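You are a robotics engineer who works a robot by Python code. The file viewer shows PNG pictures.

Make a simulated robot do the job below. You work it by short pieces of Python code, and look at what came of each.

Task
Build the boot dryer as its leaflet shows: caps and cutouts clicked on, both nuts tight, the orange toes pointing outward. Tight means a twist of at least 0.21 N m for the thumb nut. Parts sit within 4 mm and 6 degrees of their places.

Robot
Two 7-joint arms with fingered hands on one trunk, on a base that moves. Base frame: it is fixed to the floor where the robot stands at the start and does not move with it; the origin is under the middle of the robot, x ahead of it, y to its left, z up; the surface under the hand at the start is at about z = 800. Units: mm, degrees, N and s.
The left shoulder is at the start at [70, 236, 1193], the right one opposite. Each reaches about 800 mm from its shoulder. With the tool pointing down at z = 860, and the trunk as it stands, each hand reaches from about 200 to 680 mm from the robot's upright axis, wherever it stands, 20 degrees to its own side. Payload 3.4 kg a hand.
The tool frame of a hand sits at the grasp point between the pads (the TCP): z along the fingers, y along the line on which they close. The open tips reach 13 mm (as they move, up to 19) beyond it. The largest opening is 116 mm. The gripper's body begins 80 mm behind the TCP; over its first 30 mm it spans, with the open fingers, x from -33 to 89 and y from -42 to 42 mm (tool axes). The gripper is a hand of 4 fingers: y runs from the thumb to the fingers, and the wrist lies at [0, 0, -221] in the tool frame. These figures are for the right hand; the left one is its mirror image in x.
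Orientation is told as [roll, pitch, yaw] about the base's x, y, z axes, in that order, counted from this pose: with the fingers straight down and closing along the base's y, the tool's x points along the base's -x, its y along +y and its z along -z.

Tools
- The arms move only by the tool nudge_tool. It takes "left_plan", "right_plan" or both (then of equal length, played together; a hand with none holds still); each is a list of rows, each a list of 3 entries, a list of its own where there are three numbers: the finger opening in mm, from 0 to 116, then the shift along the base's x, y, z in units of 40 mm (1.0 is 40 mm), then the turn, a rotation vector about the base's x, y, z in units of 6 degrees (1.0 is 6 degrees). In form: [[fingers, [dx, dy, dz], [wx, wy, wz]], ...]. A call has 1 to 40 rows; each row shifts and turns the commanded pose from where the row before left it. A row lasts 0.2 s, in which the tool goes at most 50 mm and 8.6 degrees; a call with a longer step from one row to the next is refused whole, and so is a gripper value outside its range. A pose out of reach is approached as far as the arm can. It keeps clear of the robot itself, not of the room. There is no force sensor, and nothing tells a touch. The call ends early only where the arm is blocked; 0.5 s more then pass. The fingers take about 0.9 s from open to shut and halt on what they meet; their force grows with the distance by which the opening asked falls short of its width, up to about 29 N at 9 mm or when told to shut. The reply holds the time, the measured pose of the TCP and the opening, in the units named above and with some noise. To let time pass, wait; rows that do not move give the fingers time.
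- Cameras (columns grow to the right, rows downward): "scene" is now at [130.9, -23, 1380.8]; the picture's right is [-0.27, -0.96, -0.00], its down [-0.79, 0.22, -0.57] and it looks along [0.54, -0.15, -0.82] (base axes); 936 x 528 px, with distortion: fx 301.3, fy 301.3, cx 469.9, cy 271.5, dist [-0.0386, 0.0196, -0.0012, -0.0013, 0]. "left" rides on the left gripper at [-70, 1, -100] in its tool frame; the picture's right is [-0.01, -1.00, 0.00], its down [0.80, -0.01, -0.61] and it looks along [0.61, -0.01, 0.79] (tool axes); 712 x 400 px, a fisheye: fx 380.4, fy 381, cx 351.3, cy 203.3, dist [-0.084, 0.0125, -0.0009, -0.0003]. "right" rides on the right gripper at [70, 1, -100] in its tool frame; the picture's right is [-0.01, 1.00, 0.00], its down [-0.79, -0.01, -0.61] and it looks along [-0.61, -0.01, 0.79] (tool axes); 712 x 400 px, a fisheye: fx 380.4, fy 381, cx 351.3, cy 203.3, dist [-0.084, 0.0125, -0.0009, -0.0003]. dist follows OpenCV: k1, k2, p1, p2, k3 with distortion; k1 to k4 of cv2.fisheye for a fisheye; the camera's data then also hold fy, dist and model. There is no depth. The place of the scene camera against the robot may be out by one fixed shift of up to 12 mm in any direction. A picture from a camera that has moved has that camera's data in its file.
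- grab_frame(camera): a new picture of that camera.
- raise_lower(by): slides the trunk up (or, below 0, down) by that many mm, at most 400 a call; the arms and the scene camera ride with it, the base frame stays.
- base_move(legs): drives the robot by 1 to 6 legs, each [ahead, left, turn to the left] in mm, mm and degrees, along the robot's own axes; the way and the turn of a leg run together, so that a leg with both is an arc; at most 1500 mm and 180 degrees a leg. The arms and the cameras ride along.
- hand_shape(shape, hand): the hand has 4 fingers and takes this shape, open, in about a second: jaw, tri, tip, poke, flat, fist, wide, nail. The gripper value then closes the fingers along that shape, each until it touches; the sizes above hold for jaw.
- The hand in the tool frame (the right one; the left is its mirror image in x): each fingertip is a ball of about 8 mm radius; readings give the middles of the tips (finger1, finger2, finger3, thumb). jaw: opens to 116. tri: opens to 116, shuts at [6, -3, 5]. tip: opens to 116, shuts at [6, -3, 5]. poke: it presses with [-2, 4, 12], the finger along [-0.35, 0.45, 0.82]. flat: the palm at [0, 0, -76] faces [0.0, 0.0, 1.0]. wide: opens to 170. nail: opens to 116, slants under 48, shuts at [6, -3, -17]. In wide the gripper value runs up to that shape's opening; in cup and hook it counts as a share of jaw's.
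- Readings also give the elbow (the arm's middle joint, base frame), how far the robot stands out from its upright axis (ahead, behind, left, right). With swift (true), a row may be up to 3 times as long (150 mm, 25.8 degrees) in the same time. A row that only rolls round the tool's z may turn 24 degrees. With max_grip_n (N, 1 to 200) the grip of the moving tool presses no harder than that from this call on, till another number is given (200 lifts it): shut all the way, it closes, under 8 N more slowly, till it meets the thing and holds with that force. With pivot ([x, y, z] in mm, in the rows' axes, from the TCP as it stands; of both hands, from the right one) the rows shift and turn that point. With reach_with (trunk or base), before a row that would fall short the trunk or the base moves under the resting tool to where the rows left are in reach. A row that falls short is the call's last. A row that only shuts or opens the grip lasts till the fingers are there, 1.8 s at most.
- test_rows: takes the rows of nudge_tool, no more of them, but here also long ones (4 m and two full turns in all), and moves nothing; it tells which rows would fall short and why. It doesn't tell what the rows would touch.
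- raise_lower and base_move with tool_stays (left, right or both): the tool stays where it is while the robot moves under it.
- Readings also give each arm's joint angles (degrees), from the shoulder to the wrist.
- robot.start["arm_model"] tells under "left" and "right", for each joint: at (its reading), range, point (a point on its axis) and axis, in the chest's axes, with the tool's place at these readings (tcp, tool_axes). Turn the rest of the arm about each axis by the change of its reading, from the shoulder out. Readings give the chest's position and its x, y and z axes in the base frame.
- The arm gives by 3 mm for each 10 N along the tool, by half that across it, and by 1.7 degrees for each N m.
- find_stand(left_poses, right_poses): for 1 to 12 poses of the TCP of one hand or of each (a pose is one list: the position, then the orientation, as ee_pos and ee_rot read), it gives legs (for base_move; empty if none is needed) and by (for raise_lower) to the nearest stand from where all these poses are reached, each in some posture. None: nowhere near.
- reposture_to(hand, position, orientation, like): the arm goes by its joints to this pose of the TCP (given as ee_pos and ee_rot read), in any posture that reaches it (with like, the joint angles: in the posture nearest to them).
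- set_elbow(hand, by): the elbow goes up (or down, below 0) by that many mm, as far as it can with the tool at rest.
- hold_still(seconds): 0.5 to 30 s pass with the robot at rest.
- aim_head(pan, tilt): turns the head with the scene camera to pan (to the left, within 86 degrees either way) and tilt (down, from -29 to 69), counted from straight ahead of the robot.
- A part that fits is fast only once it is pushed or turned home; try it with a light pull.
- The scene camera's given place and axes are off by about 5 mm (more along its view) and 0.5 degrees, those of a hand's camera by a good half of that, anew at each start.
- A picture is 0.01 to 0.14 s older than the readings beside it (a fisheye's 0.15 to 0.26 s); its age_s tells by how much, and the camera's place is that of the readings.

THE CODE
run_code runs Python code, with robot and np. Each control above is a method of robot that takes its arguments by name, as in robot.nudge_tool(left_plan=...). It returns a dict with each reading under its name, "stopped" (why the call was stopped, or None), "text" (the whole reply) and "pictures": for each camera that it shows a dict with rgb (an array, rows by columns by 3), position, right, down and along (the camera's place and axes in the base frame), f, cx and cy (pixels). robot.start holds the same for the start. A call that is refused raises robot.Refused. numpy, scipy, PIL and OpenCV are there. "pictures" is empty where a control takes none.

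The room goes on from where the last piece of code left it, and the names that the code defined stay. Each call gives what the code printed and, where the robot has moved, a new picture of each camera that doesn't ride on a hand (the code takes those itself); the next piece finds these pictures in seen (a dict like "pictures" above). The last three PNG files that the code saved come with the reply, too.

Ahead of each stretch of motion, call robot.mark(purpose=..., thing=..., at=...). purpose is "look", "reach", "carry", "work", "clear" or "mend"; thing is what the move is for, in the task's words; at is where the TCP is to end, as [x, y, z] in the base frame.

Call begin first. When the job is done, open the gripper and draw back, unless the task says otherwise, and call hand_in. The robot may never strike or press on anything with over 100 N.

Request:
begin()

```text
The code runs in /workdir/runs/start0.
t: 0.0
left_ee_pos: [411.5, 12.8, 1054.8]
left_ee_rot: [0.1, 0.0, 0.1]
left_gripper_width: 115.8
left_shape: jaw
left_fingertips: [[-19.4, 66.5, 4.7], [19.5, 66.2, 4.7], [19.5, -65.8, 5.1], [-19.3, -65.3, 4.1]]
left_joint angles: [89.4, 19.4, -74.8, 100.9, -87.8, 104.8, -8.4]
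left_elbow: [338.3, 301.4, 1196.5]
right_ee_pos: [381.3, -261.6, 1112.7]
right_ee_rot: [0.1, 0.0, -0.1]
right_gripper_width: 115.8
right_shape: jaw
right_fingertips: [[19.4, 66.3, 4.9], [-18.5, 66.9, 5.2], [-19.1, -65.6, 5.1], [19.1, -66.1, 5.2]]
right_joint angles: [-10.7, 131.1, 25.4, 119.8, -49.7, 78.9, 129.2]
right_elbow: [128.2, -434.9, 1373.3]
trunk travel left (down, up): [-700.0, 240.0]
robot x, y, heading: [-2.2, 1.0, -0.0]
stands out: [507.0, 263.0, 362.0, 513.0]
chest position: [2.3, -0.8, 1193.3]
chest axes: [[1.0, 0.0, -0.0025], [0.0, 1.0, 0.0009], [0.0025, -0.0009, 1.0]]
head pan, tilt: [-15.7, 55.4]
at 0 s; pictures: scene
```

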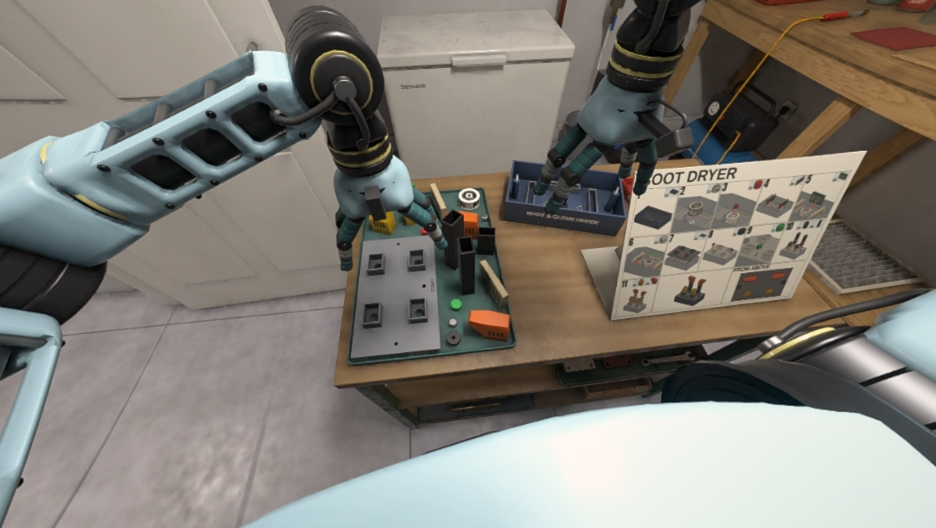

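```python
import numpy as np, cv2
from PIL import Image
print(robot.start.keys())
print(robot.start["arm_model"])
ps={}
for c in ["scene","left","right"]:
    r=robot.grab_frame(camera=c)
    p=r["pictures"][c]
    ps[c]=p
    print({k:v for k,v in p.items() if k!='rgb'})
    Image.fromarray(p['rgb']).resize((p['rgb'].shape[1]*2,p['rgb'].shape[0]*2),Image.LANCZOS).save(f"{c}.png")
```

```text
dict_keys(['stopped', 'text', 't', 'left_ee_pos', 'left_ee_rot', 'left_gripper_width', 'left_shape', 'left_fingertips', 'left_joint angles', 'left_elbow', 'right_ee_pos', 'right_ee_rot', 'right_gripper_width', 'right_shape', 'right_fingertips', 'right_joint angles', 'right_elbow', 'trunk travel left (down, up)', 'robot x, y, heading', 'stands out', 'chest position', 'chest axes', 'head pan, tilt', 'pictures', 'arm_model'])
{'left': {'at': [89.44, 19.45, -74.84, 100.88, -87.81, 104.81, -8.38], 'range': [[-66.0, 170.0], [-23.0, 147.0], [-147.0, 147.0], [2.0, 144.0], [-164.0, 164.0], [-115.0, 115.0], [-172.0, 172.0]], 'point': [[67.1, 170.2, 0.1], [67.1, 237.1, 0.0], [144.4, 264.5, -0.5], [334.2, 302.1, 5.5], [376.1, 213.7, 31.7], [404.9, 16.3, 84.6], [405.1, 16.3, 29.6]], 'axis': [[0.0, -1.0, 0.0009], [0.0073, 0.0009, 1.0], [-0.9429, -0.3329, 0.0072], [0.08, -0.2475, -0.9656], [-0.1395, 0.9564, -0.2567], [0.9893, 0.1457, 0.005], [-0.0051, 0.0004, 1.0]], 'slides': [False, False, False, False, False, False, False], 'tcp': [406.0, 16.2, -136.8], 'tool_axes': [[-1.0, 0.0001, -0.0051], [0.0001, 1.0, -0.0004], [0.0051, -0.0004, -1.0]]}, 'right': {'at': [-10.69, 131.08, 25.42, 119.76, -49.73, 78.9, 129.16], 'range': [[-66.0, 170.0], [-23.0, 147.0], [-147.0, 147.0], [2.0, 144.0], [-164.0, 164.0], [-115.0, 115.0], [-172.0, 172.0]], 'point': [[67.1, -168.1, 0.4], [67.1, -235.0, 0.5], [76.9, -296.8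, 53.5], [127.1, -432.9, 181.7], [217.7, -387.6, 181.6], [375.0, -259.9, 142.7], [375.3, -259.8, 87.7]], 'axis': [[0.0, -1.0, 0.0009], [-0.9831, 0.0002, 0.1831], [0.1203, -0.7532, 0.6467], [-0.2973, 0.5942, 0.7474], [0.7625, 0.6188, -0.1887], [-0.6306, 0.7761, -0.0029], [0.0049, 0.0002, -1.0]], 'slides': [False, False, False, False, False, False, False], 'tcp': [376.1, -259.8, -78.7], 'tool_axes': [[-1.0, 0.0012, -0.0049], [0.0012, 1.0, 0.0002], [0.0049, 0.0002, -1.0]]}}
{'position': array([ 130.9,  -23. , 1380.8]), 'right': array([-2.703e-01, -9.628e-01, -2.000e-04]), 'down': array([-0.794 ,  0.2231, -0.5655]), 'along': array([ 0.5445, -0.1527, -0.8247]), 'f': 301.3, 'cx': 469.9, 'cy': 271.5, 'fy': 301.3, 'dist': array([-0.0386,  0.0196, -0.0012, -0.0013,  0.    ]), 'model': 'radial', 'age_s': 0.042}
{'position': array([ 481.4,   15.6, 1156.1]), 'right': array([ 8.1e-03, -1.0e+00, -8.0e-04]), 'down': array([-0.7956, -0.0069,  0.6058]), 'along': array([-0.6058, -0.0043, -0.7956]), 'f': 380.4, 'cx': 351.3, 'cy': 203.3, 'fy': 381.0, 'dist': array([-0.084 ,  0.0125, -0.0009, -0.0003]), 'model': 'fisheye', 'age_s': 0.195}
{'position': array([ 312. , -260.9, 1212.6]), 'right': array([0.0101, 0.9999, 0.0031]), 'down': array([ 0.7948, -0.01  ,  0.6068]), 'along': array([ 0.6069, -0.0037, -0.7948]), 'f': 380.4, 'cx': 351.3, 'cy': 203.3, 'fy': 381.0, 'dist': array([-0.084 ,  0.0125, -0.0009, -0.0003]), 'model': 'fisheye', 'age_s': 0.191}
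at 0 s; pictures: scene.png, left.png, right.png
```

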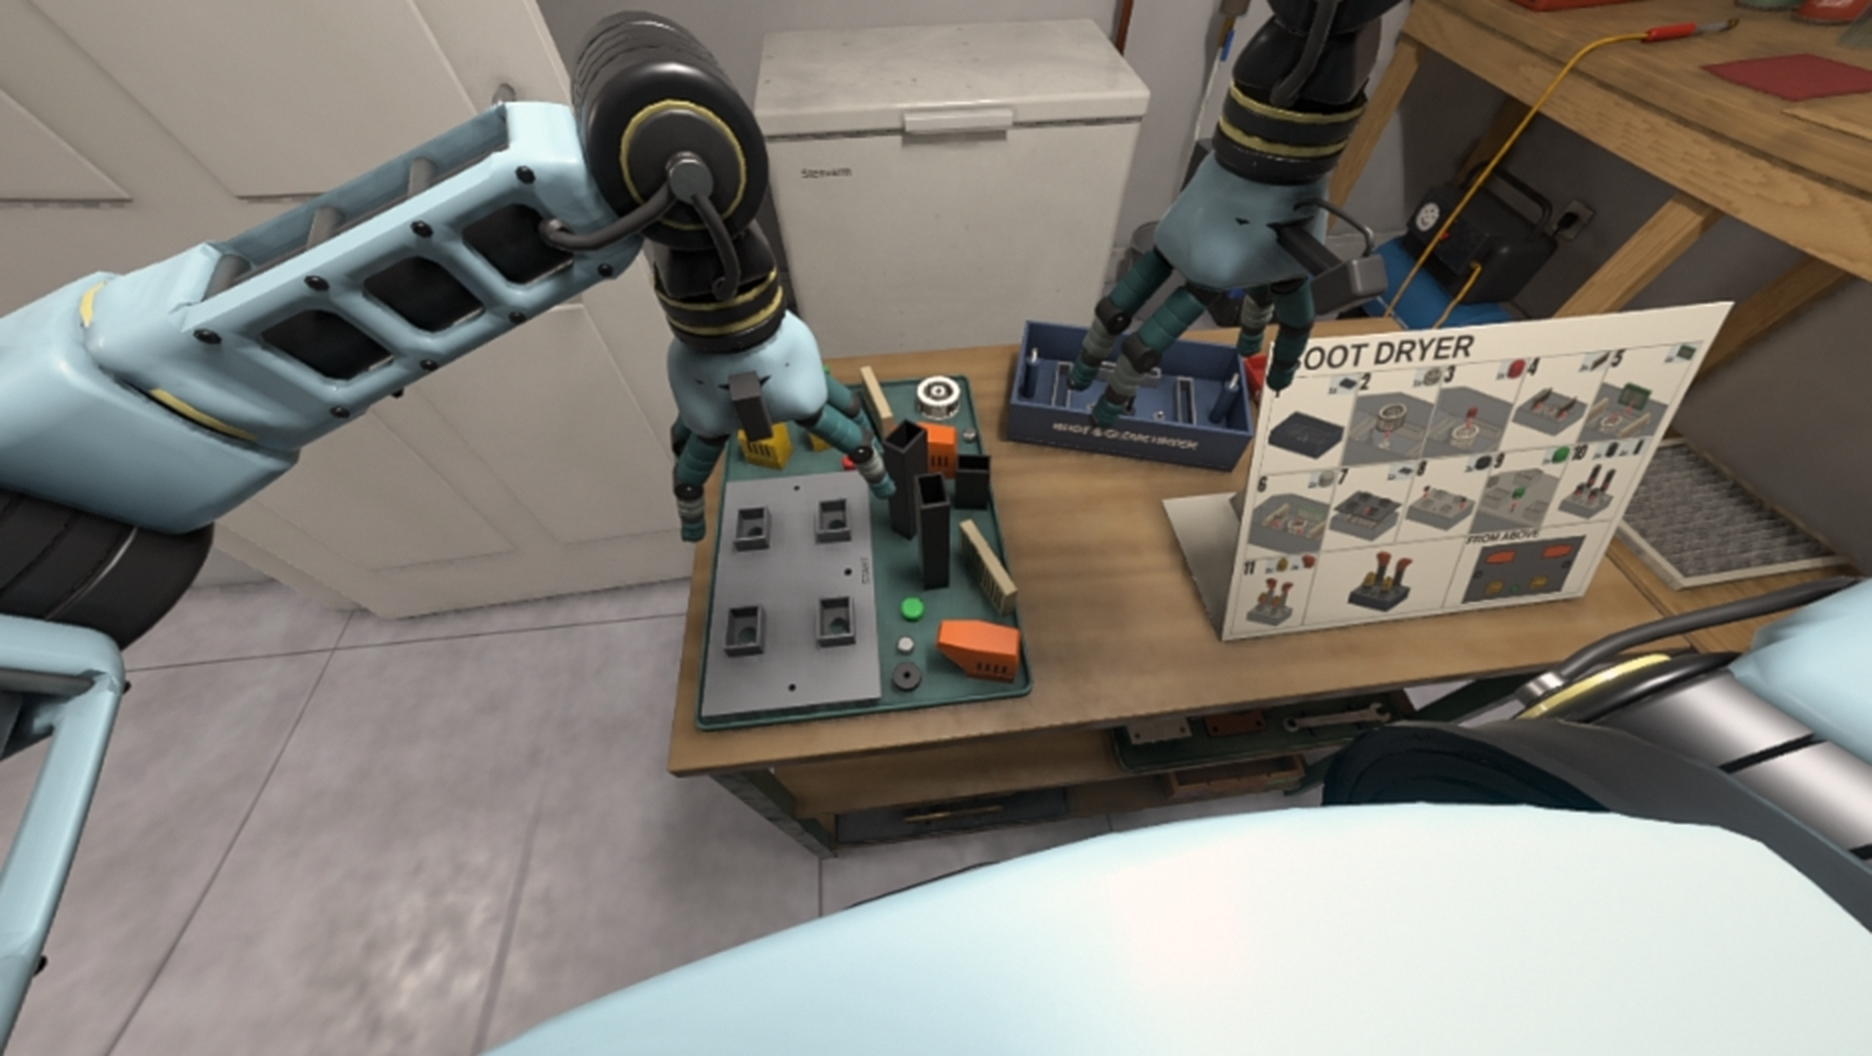

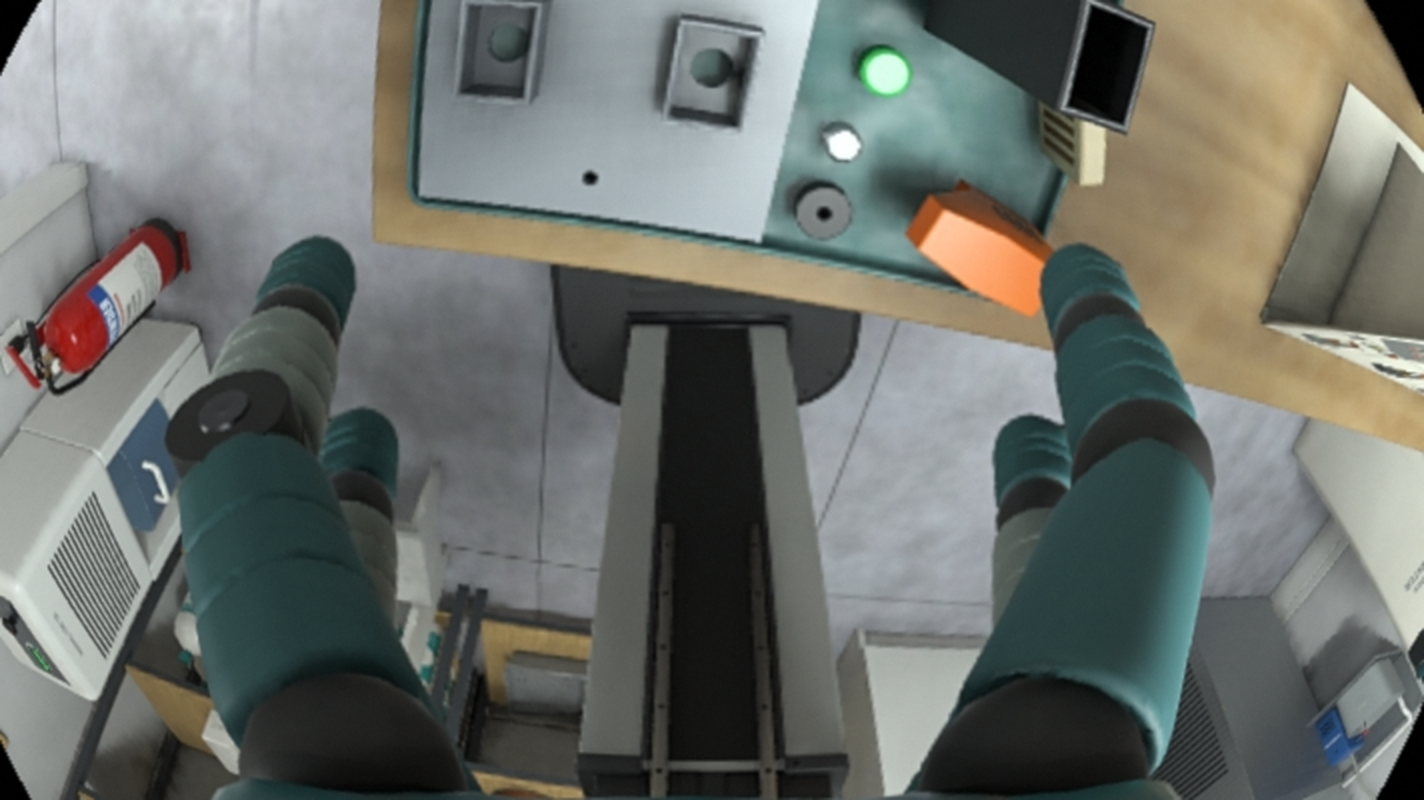

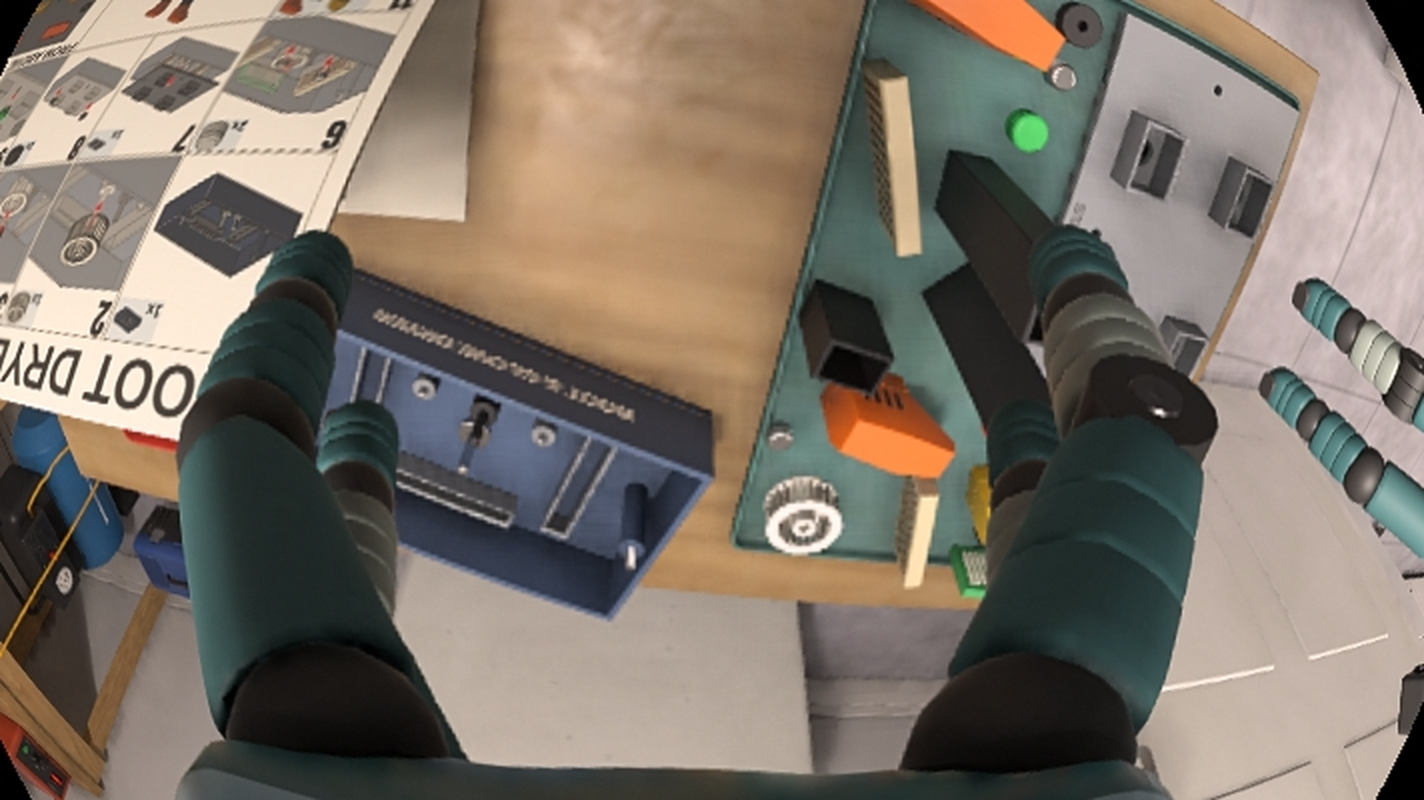

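```python
def grab(c,n=1):
    acc=None
    for i in range(n):
        r=robot.grab_frame(camera=c); p=dict(r["pictures"][c])
        acc=p['rgb'].astype(np.float32) if acc is None else acc+p['rgb']
    p['rgb']=np.clip(acc/n,0,255).astype(np.uint8)
    return p
def crop(p,x0,y0,x1,y1,s,name,rot=0,grid=False):
    im=p['rgb'][y0:y1,x0:x1]
    im=cv2.resize(im,None,fx=s,fy=s,interpolation=cv2.INTER_CUBIC)
    if grid:
        for x in range((x0//grid+1)*grid,x1,grid):
            X=int((x-x0+0.5)*s); cv2.line(im,(X,0),(X,8),(255,255,0),1); cv2.putText(im,str(x),(X-12,20),0,0.4,(255,255,0),1)
        for y in range((y0//grid+1)*grid,y1,grid):
            Y=int((y-y0+0.5)*s); cv2.line(im,(0,Y),(8,Y),(255,255,0),1); cv2.putText(im,str(y),(10,Y+4),0,0.4,(255,255,0),1)
    if rot: im=np.rot90(im,rot)
    Image.fromarray(im).save(name)
S0=grab('scene',6); L0=grab('left',4); R0=grab('right',4)
crop(S0,600,140,880,330,6,'a.png')
crop(S0,330,160,540,380,6,'b.png',grid=20)
crop(S0,490,140,660,250,8,'c.png',grid=20)
```

```text
at 0 s; pictures: a.png, b.png, c.png
```

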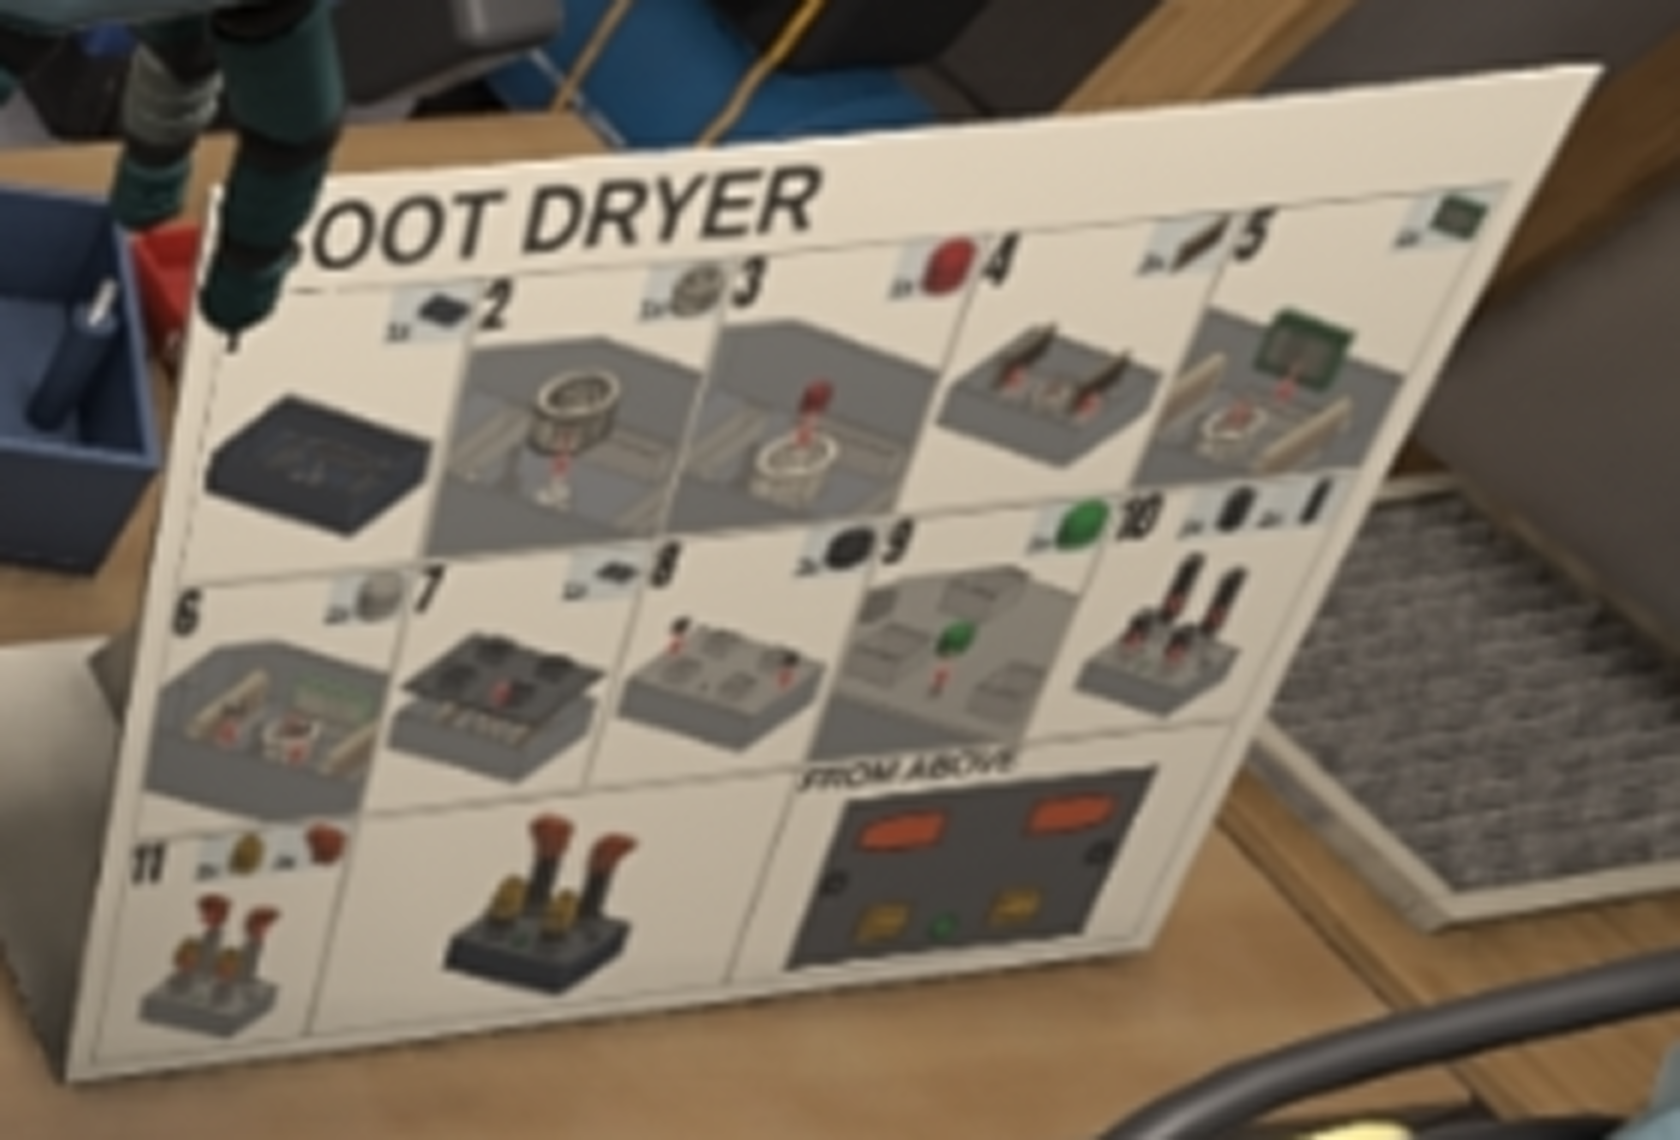

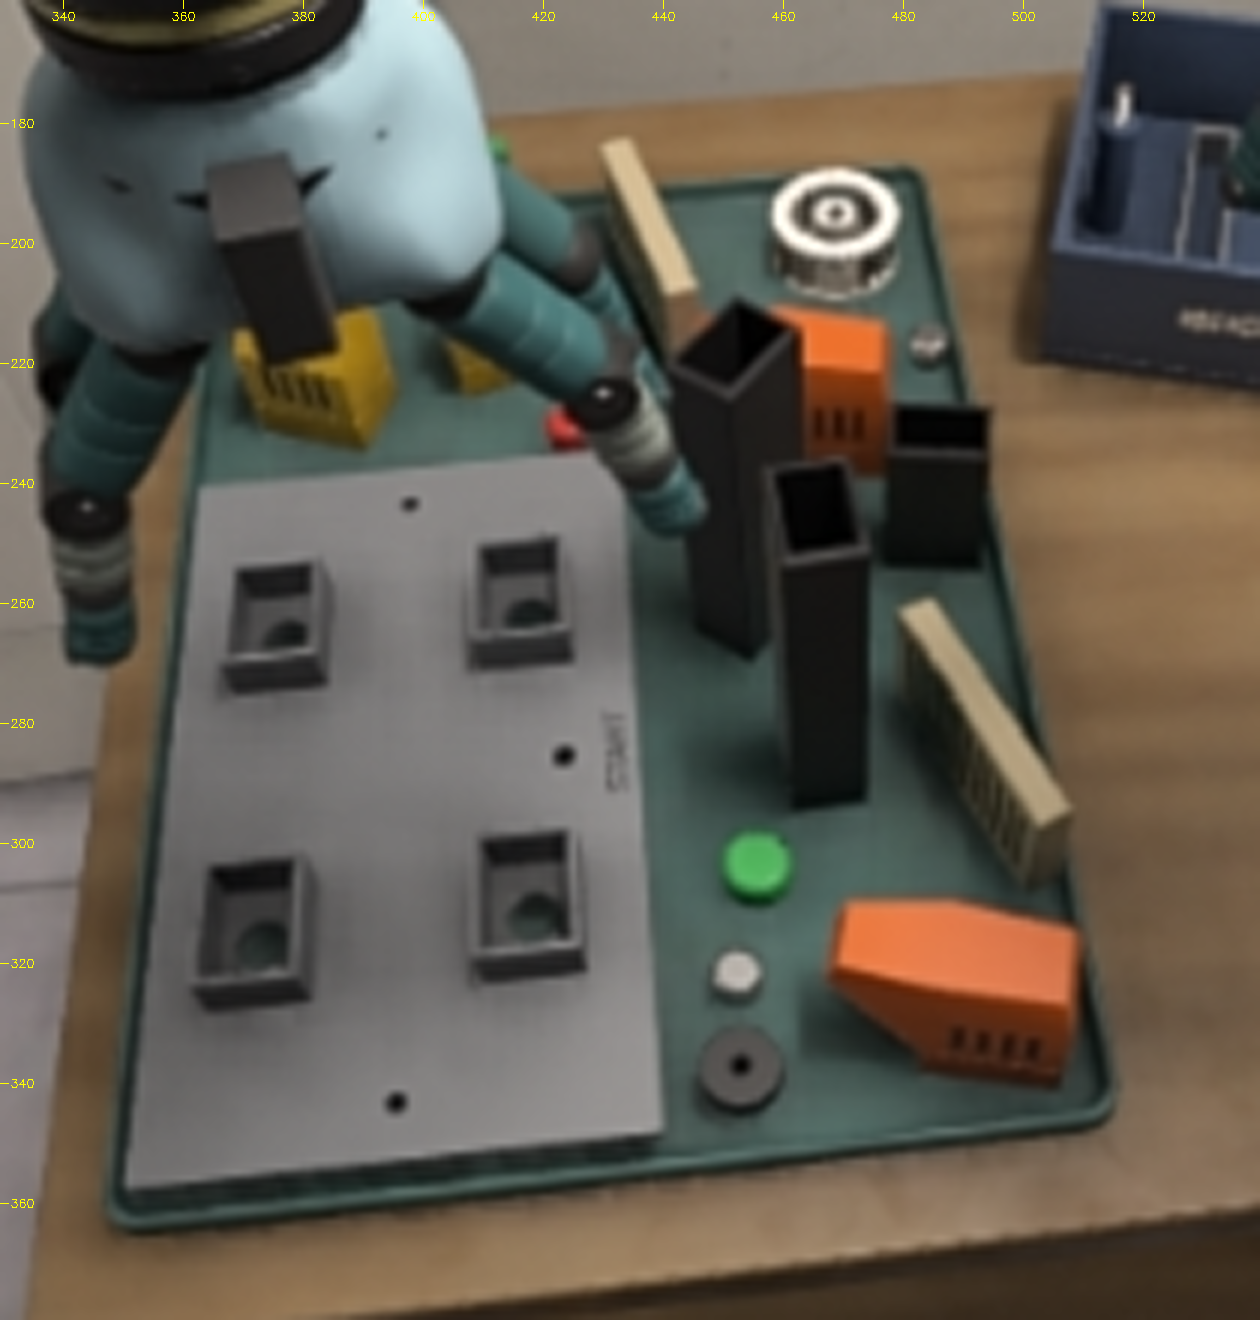

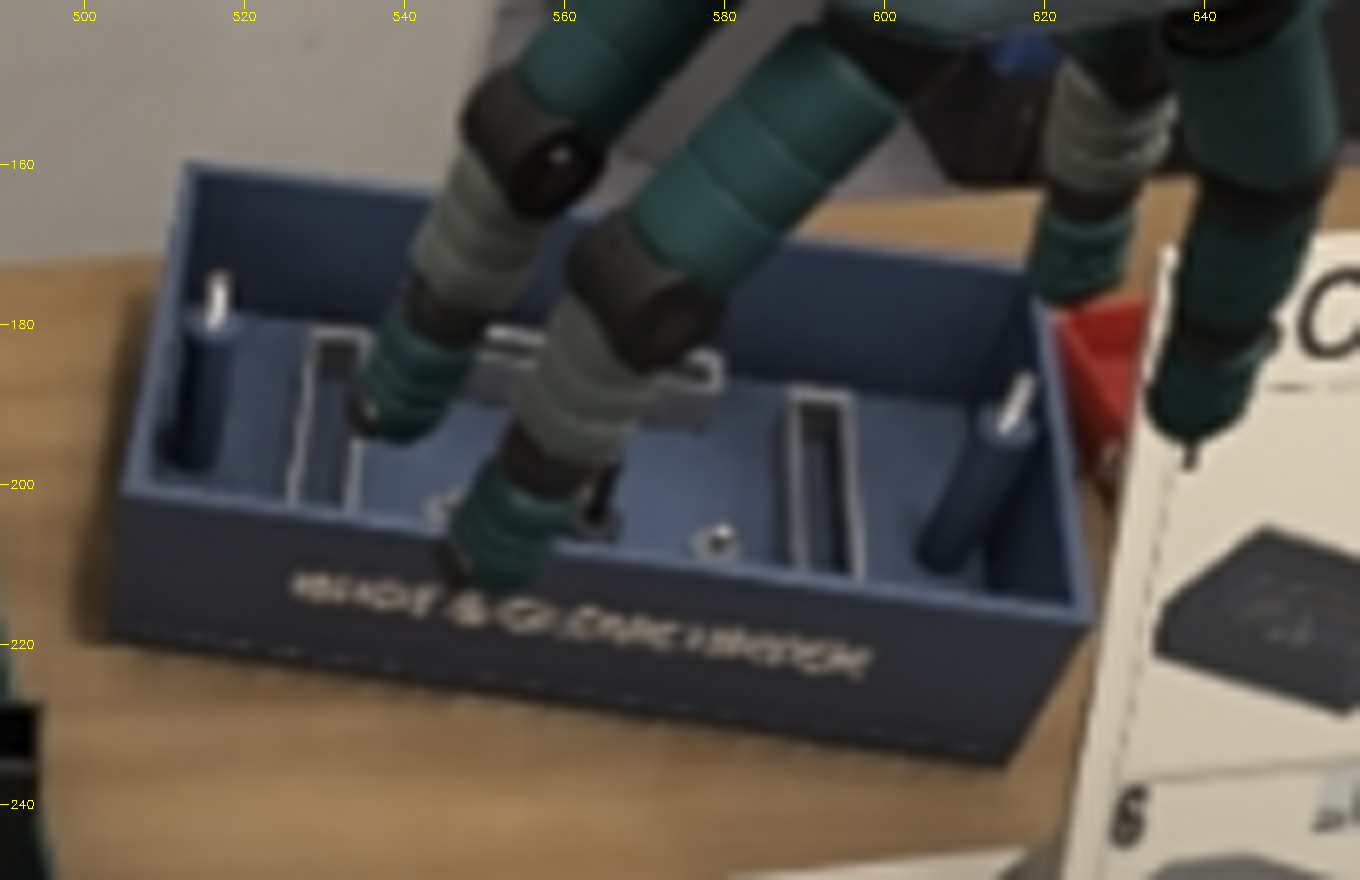

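```python
crop(R0,0,0,260,240,6,'a.png',rot=2)
crop(R0,340,0,660,310,5,'b.png',rot=2)
crop(R0,150,120,380,320,7,'c.png',rot=2)
```

```text
at 0 s; pictures: a.png, b.png, c.png
```

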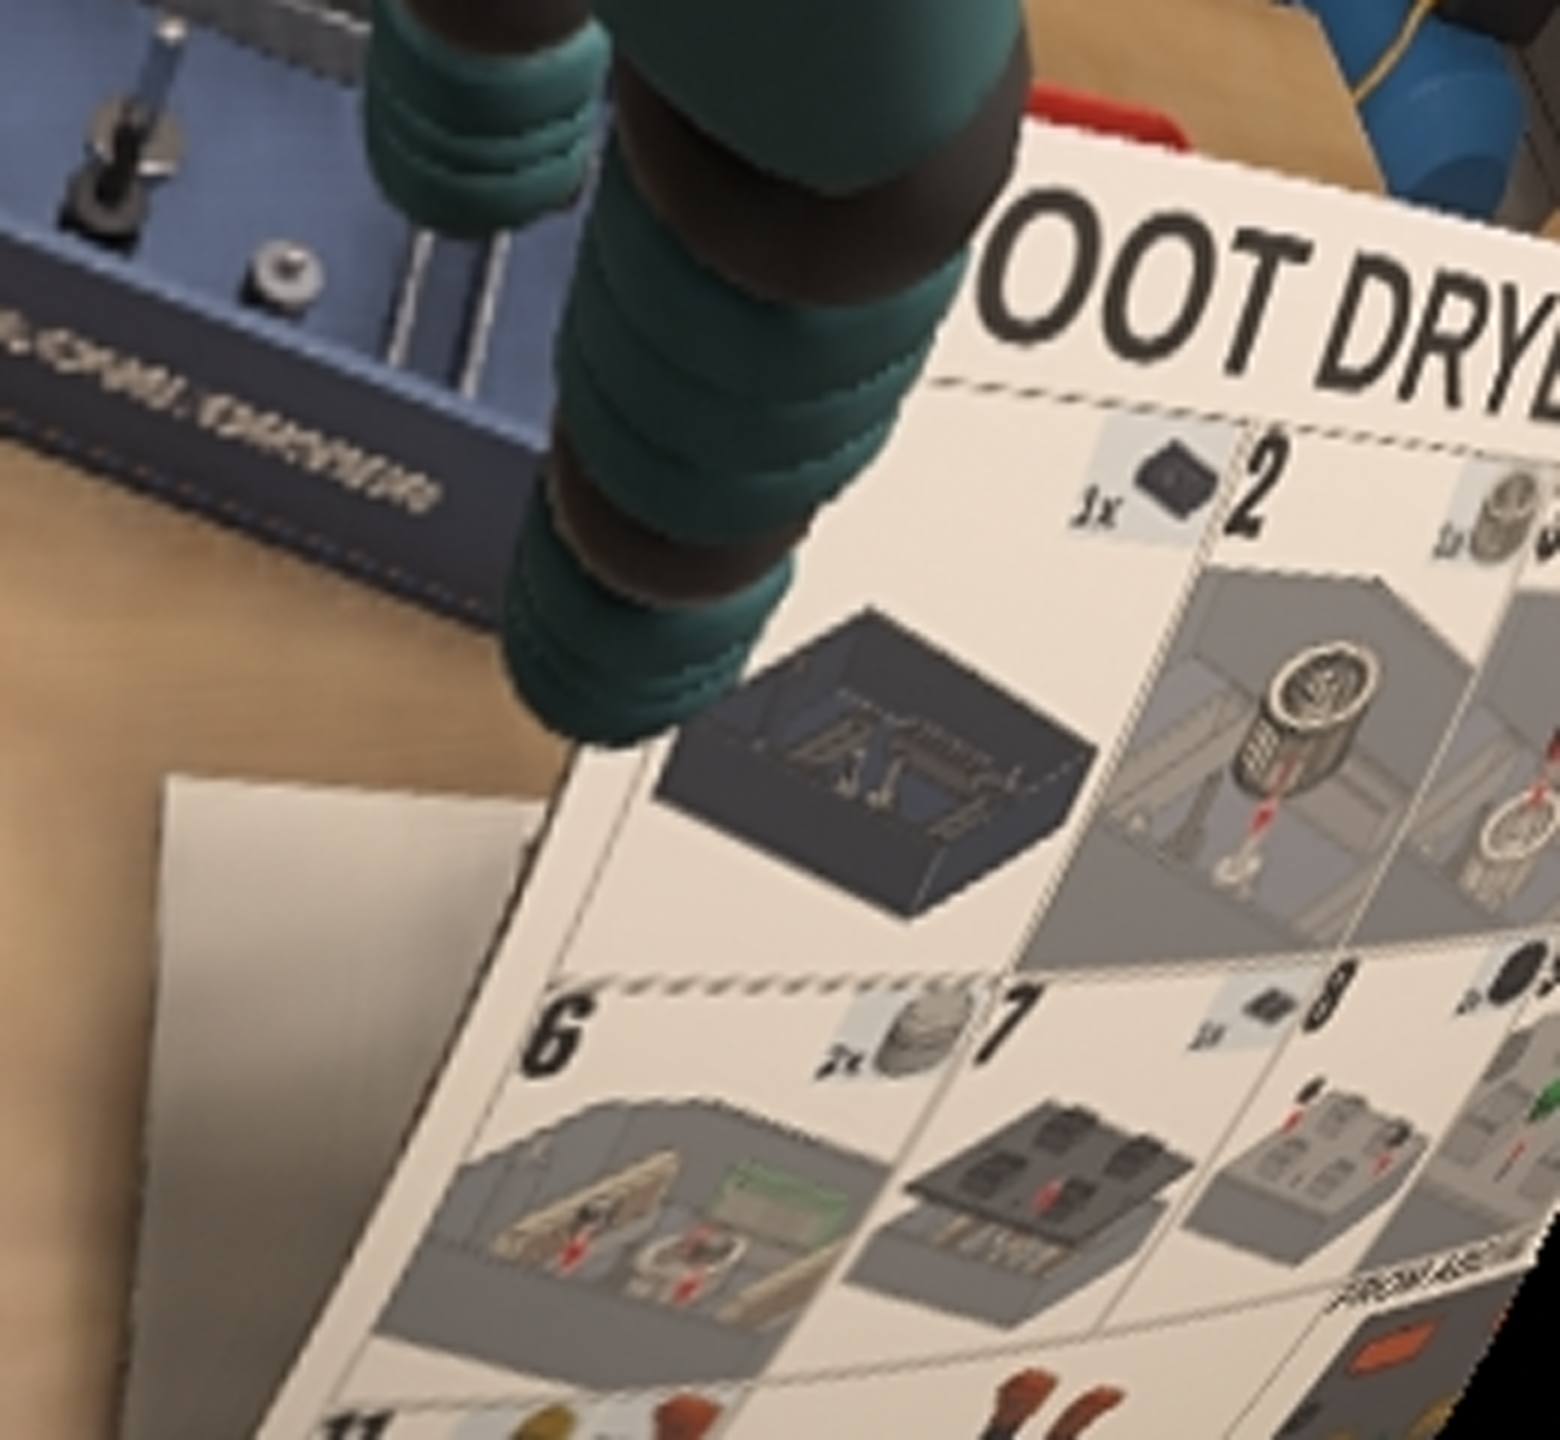

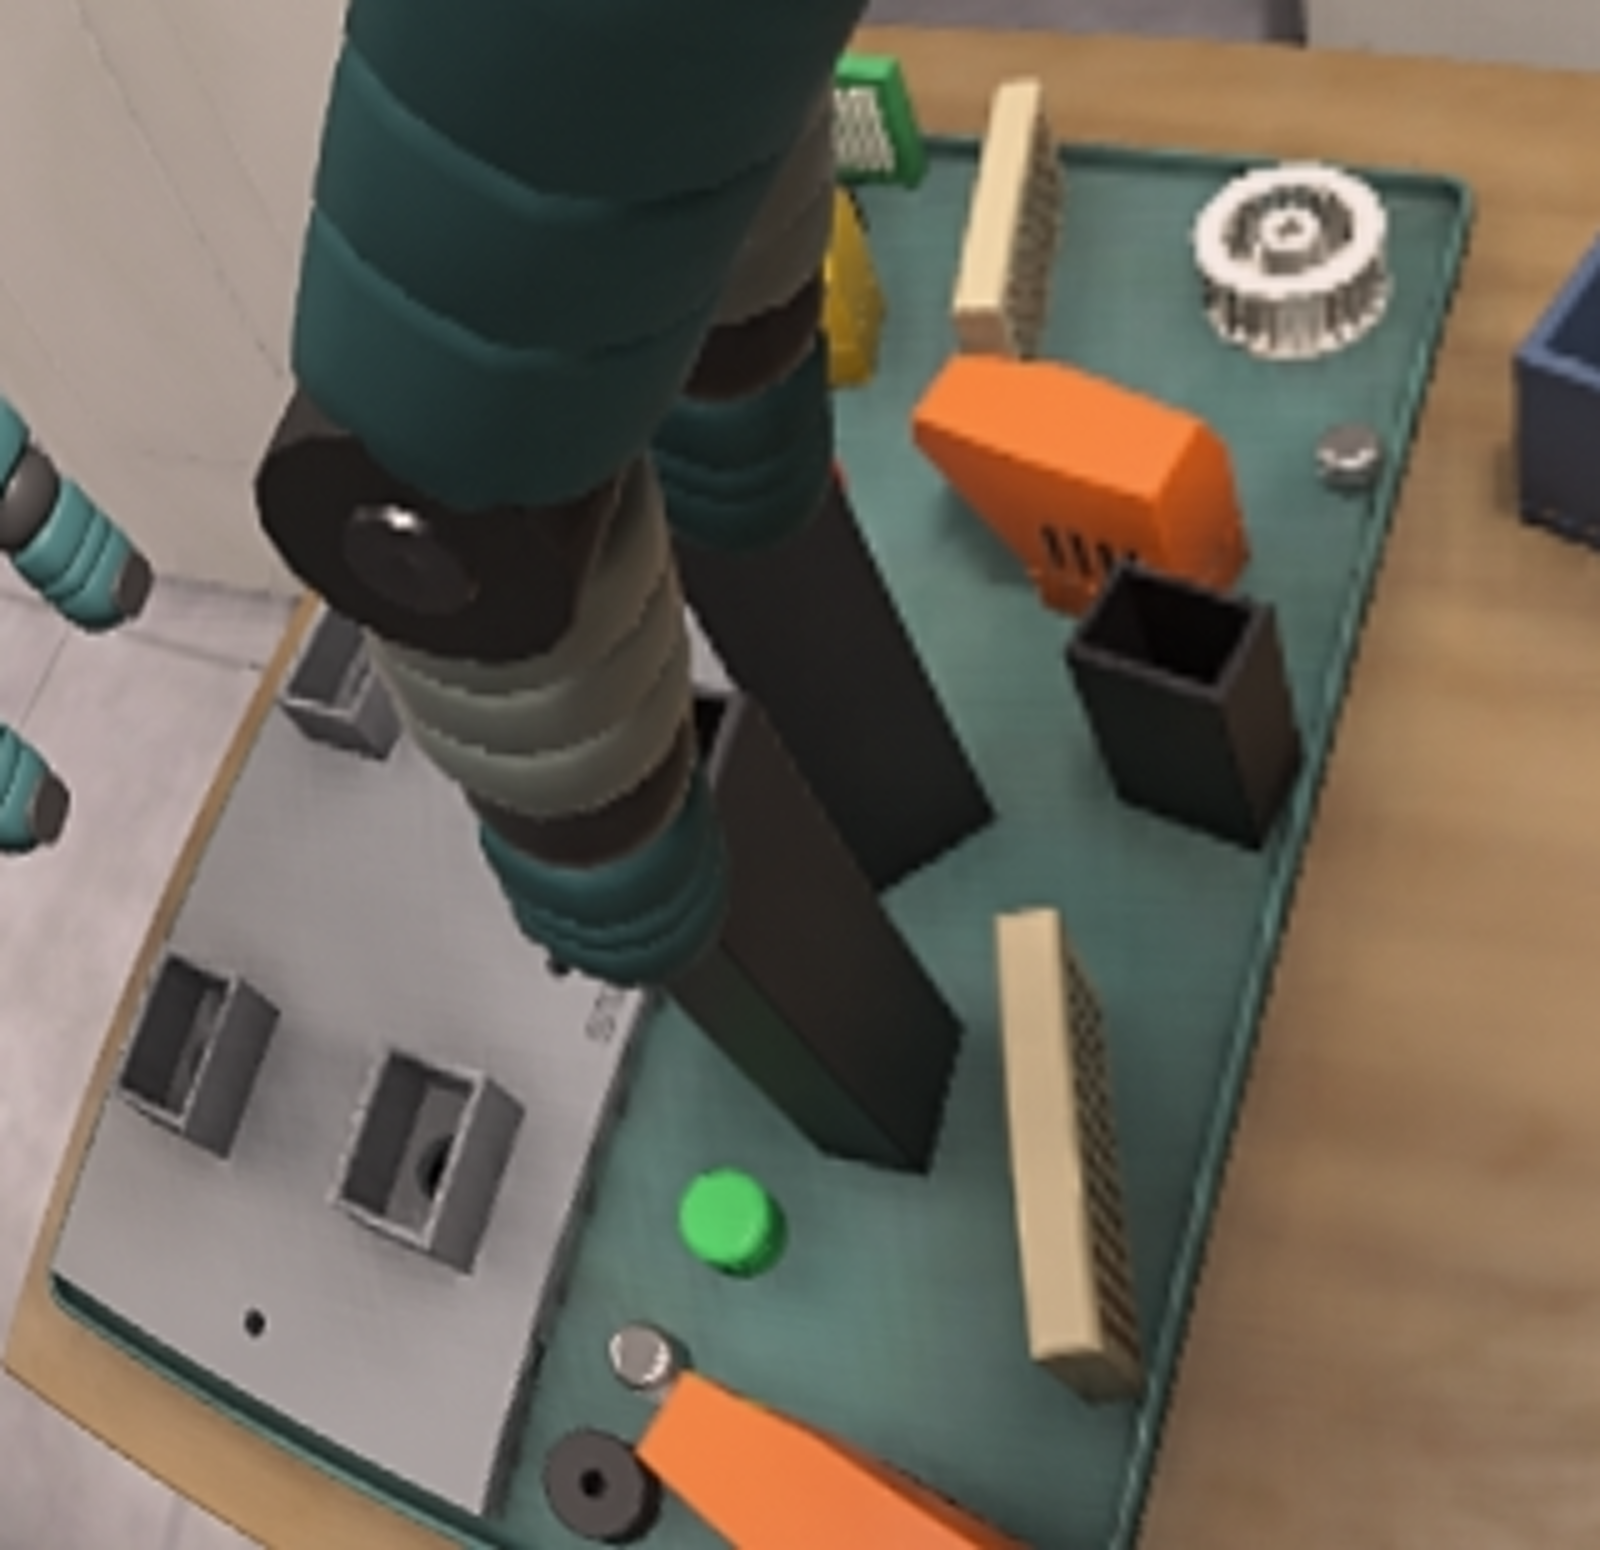

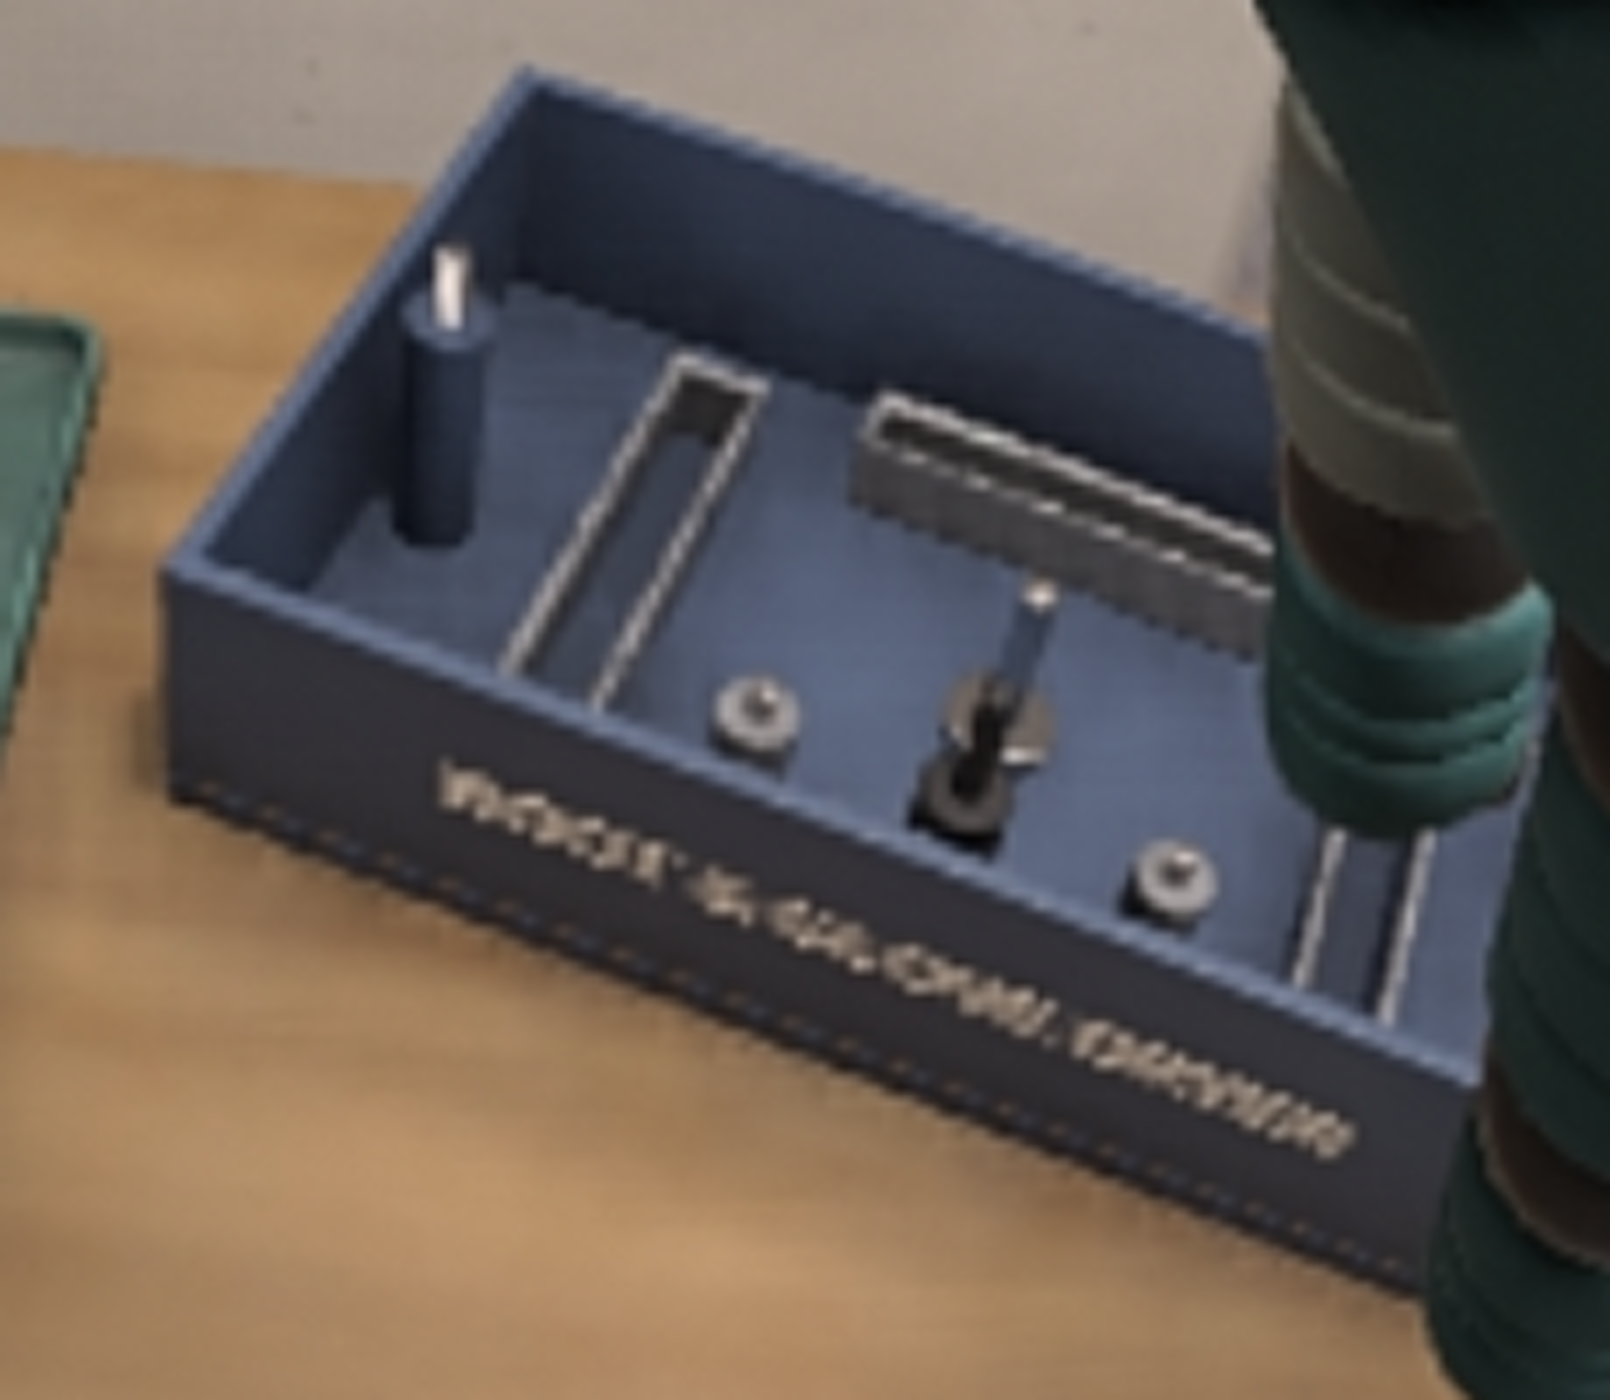

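```python
from scipy.spatial.transform import Rotation as Rot
from scipy.optimize import least_squares
np.set_printoptions(precision=2,suppress=True,linewidth=160)
def Kof(p): return np.array([[p['f'],0,p['cx']],[0,p['fy'],p['cy']],[0,0,1.]])
def Rof(p):
    M=np.array([p['right'],p['down'],p['along']],float).T
    U,_,Vt=np.linalg.svd(M); return U@Vt
def ray(p,uv):
    uv=np.array(uv,float).reshape(-1,1,2)
    if p['model']=='fisheye': n=cv2.fisheye.undistortPoints(uv,Kof(p),np.array(p['dist'],float))
    else: n=cv2.undistortPointsIter(uv,Kof(p),np.array(p['dist'],float),None,None,(3,50,1e-9))
    n=n.reshape(-1,2); d=np.c_[n,np.ones(len(n))]; d=d@Rof(p).T
    return d/np.linalg.norm(d,axis=1,keepdims=True)
def proj(p,X):
    X=np.array(X,float).reshape(-1,3); c=(X-p['position'])@Rof(p)
    if p['model']=='fisheye':
        r=np.hypot(c[:,0],c[:,1]); th=np.arctan2(r,c[:,2]); k=p['dist']
        td=th*(1+k[0]*th**2+k[1]*th**4+k[2]*th**6+k[3]*th**8); s=td/np.maximum(r,1e-9)
        return np.c_[p['f']*c[:,0]*s+p['cx'],p['fy']*c[:,1]*s+p['cy']]
    x=c[:,0]/c[:,2]; y=c[:,1]/c[:,2]; k1,k2,p1,p2,k3=p['dist']; r2=x*x+y*y
    q=1+k1*r2+k2*r2**2+k3*r2**3
    return np.c_[p['f']*(x*q+2*p1*x*y+p2*(r2+2*x*x))+p['cx'],p['fy']*(y*q+p1*(r2+2*y*y)+2*p2*x*y)+p['cy']]
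def onz(p,uv,z):
    d=ray(p,uv); t=(z-p['position'][2])/d[:,2]; X=p['position']+d*t[:,None]
    return X[0] if len(X)==1 else X
def tri(obs):
    A=np.zeros((3,3)); b=np.zeros(3); ds=[]
    for p,uv in obs:
        d=ray(p,uv)[0]; M=np.eye(3)-np.outer(d,d); A+=M; b+=M@p['position']; ds.append(M)
    X=np.linalg.solve(A,b)
    return X,[round(float(np.linalg.norm(M@(X-p['position']))),1) for M,(p,uv) in zip(ds,obs)]
def sb(x,y): return (330+x/6-.5,160+y/6-.5)
def sc(x,y): return (490+x/8-.5,140+y/8-.5)
def rb(x,y): return (660-x/5-.5,310-y/5-.5)
def rc(x,y): return (380-x/7-.5,320-y/7-.5)
def l2(x,y): return (x/2-.25,y/2-.25)
print('nut',tri([(S0,sb(741,1066)),(R0,rb(591,1483)),(L0,l2(824,213))]))
print('lidhole',tri([(S0,sb(397,1103)),(R0,rb(255,1324)),(L0,l2(590,177))]))
print('green',tri([(S0,sb(757,862)),(R0,rb(725,1218)),(L0,l2(885,70))]))
print('cut1',tri([(S0,sb(737,970)),(R0,rb(640,1355)),(L0,l2(842,142))]))
print('cut2',tri([(S0,sb(927,342)),(R0,rb(1349,452))]))
print('wheel',tri([(S0,sb(835,212)),(R0,rb(1290,229))]))
print('stud L',tri([(S0,sc(220,275)),(R0,rc(452,250))]))
print('corner FL',tri([(S0,sc(124,492)),(R0,rc(165,570))]))
print('corner BL',tri([(S0,sc(188,162)),(R0,rc(527,68))]))
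print('corner FL bottom',tri([(S0,sc(108,638)),(R0,rc(172,797))]))
print('pegR',tri([(S0,sc(716,540)),(R0,rc(1177,872))]))
print('short tube',tri([(S0,sb(985,452)),(R0,rb(1222,700))]))
print('heater',tri([(S0,sb(1072,806)),(R0,rb(1090,1346))]))
print('orange',tri([(S0,sb(886,368)),(R0,rb(1155,500))]))
print('table corner',tri([(S0,(334.5,385)),(R0,l2(1318,72)),(L0,l2(374,240))]))
print('leaflet TL',onz(S0,(612,319.5),800),onz(S0,(791,297.5),800), onz(S0,(581,249),800))
print('tube top',tri([(S0,sb(868,553)),(L0,l2(1128,132))]))
```

```text
nut (array([348.83, -48.24, 830.19]), [6.9, 5.0, 6.9])
lidhole (array([366.53,  59.62, 832.03]), [5.8, 5.2, 6.5])
green (array([420.47, -72.24, 824.81]), [8.0, 5.8, 6.7])
cut1 (array([383.35, -55.11, 825.44]), [7.5, 5.4, 7.0])
cut2 (array([ 650.37, -209.11,  817.19]), [6.9, 6.9])
wheel (array([ 727.05, -188.57,  829.29]), [6.7, 6.7])
stud L (array([ 711.81, -313.36,  881.22]), [7.6, 7.6])
corner FL (array([ 637.14, -256.31,  869.54]), [7.2, 7.2])
corner BL (array([ 809.2 , -341.22,  853.01]), [6.4, 6.4])
corner FL bottom (array([ 632.31, -256.1 ,  811.05]), [7.9, 7.9])
pegR (array([ 569.22, -425.53,  869.49]), [8.9, 8.9])
short tube (array([ 530.21, -192.6 ,  881.86]), [7.9, 7.9])
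heater (array([ 388.33, -175.6 ,  876.18]), [5.3, 5.3])
orange (array([ 588.72, -171.21,  874.03]), [6.5, 6.5])
table corner (array([328.78, 184.46, 808.42]), [5.0, 4.7, 6.8])
leaflet TL [ 313.24 -388.06  800.  ] [ 249.36 -807.3   800.  ] [ 504.79 -413.98  800.  ]
tube top (array([ 439.46, -113.6 ,  966.33]), [5.1, 5.1])
at 0 s; pictures: none, as the robot has not moved
```

```python
R00=np.diag([-1.,1,-1])
def toolR(rpy): return Rot.from_euler('xyz',rpy,degrees=True).as_matrix()@R00
def rpyof(R): return Rot.from_matrix(R@R00).as_euler('xyz',degrees=True)
st=robot.start
def tips(st,h): return np.array(st[h+'_ee_pos'])+np.array(st[h+'_fingertips'])@toolR(st[h+'_ee_rot']).T
im=cv2.resize(S0['rgb'][120:300,320:680],None,fx=5,fy=5,interpolation=cv2.INTER_CUBIC)
for h in ['left','right']:
    for u in proj(S0,tips(st,h)):
        print(h,u)
        cv2.circle(im,(int((u[0]-320+.5)*5),int((u[1]-120+.5)*5)),4,(255,0,0),-1)
Image.fromarray(im).save('a.png')
for p,h,n in [(L0,'left','b.png'),(R0,'right','c.png')]:
    im=cv2.resize(p['rgb'],None,fx=2,fy=2,interpolation=cv2.INTER_CUBIC)
    T=tips(st,h)
    for X,u in zip(T,proj(p,T)):
        r=8/np.linalg.norm(X-p['position'])*380*2
        cv2.circle(im,(int((u[0]+.5)*2),int((u[1]+.5)*2)),int(r),(255,0,0),1)
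    Image.fromarray(im).save(n)
```

```text
left [341.81 251.23]
left [343.19 273.29]
left [440.03 252.27]
left [433.86 231.78]
right [552.13 217.68]
right [539.71 198.02]
right [626.29 180.92]
right [642.28 198.95]
at 0 s; pictures: a.png, b.png, c.png
```

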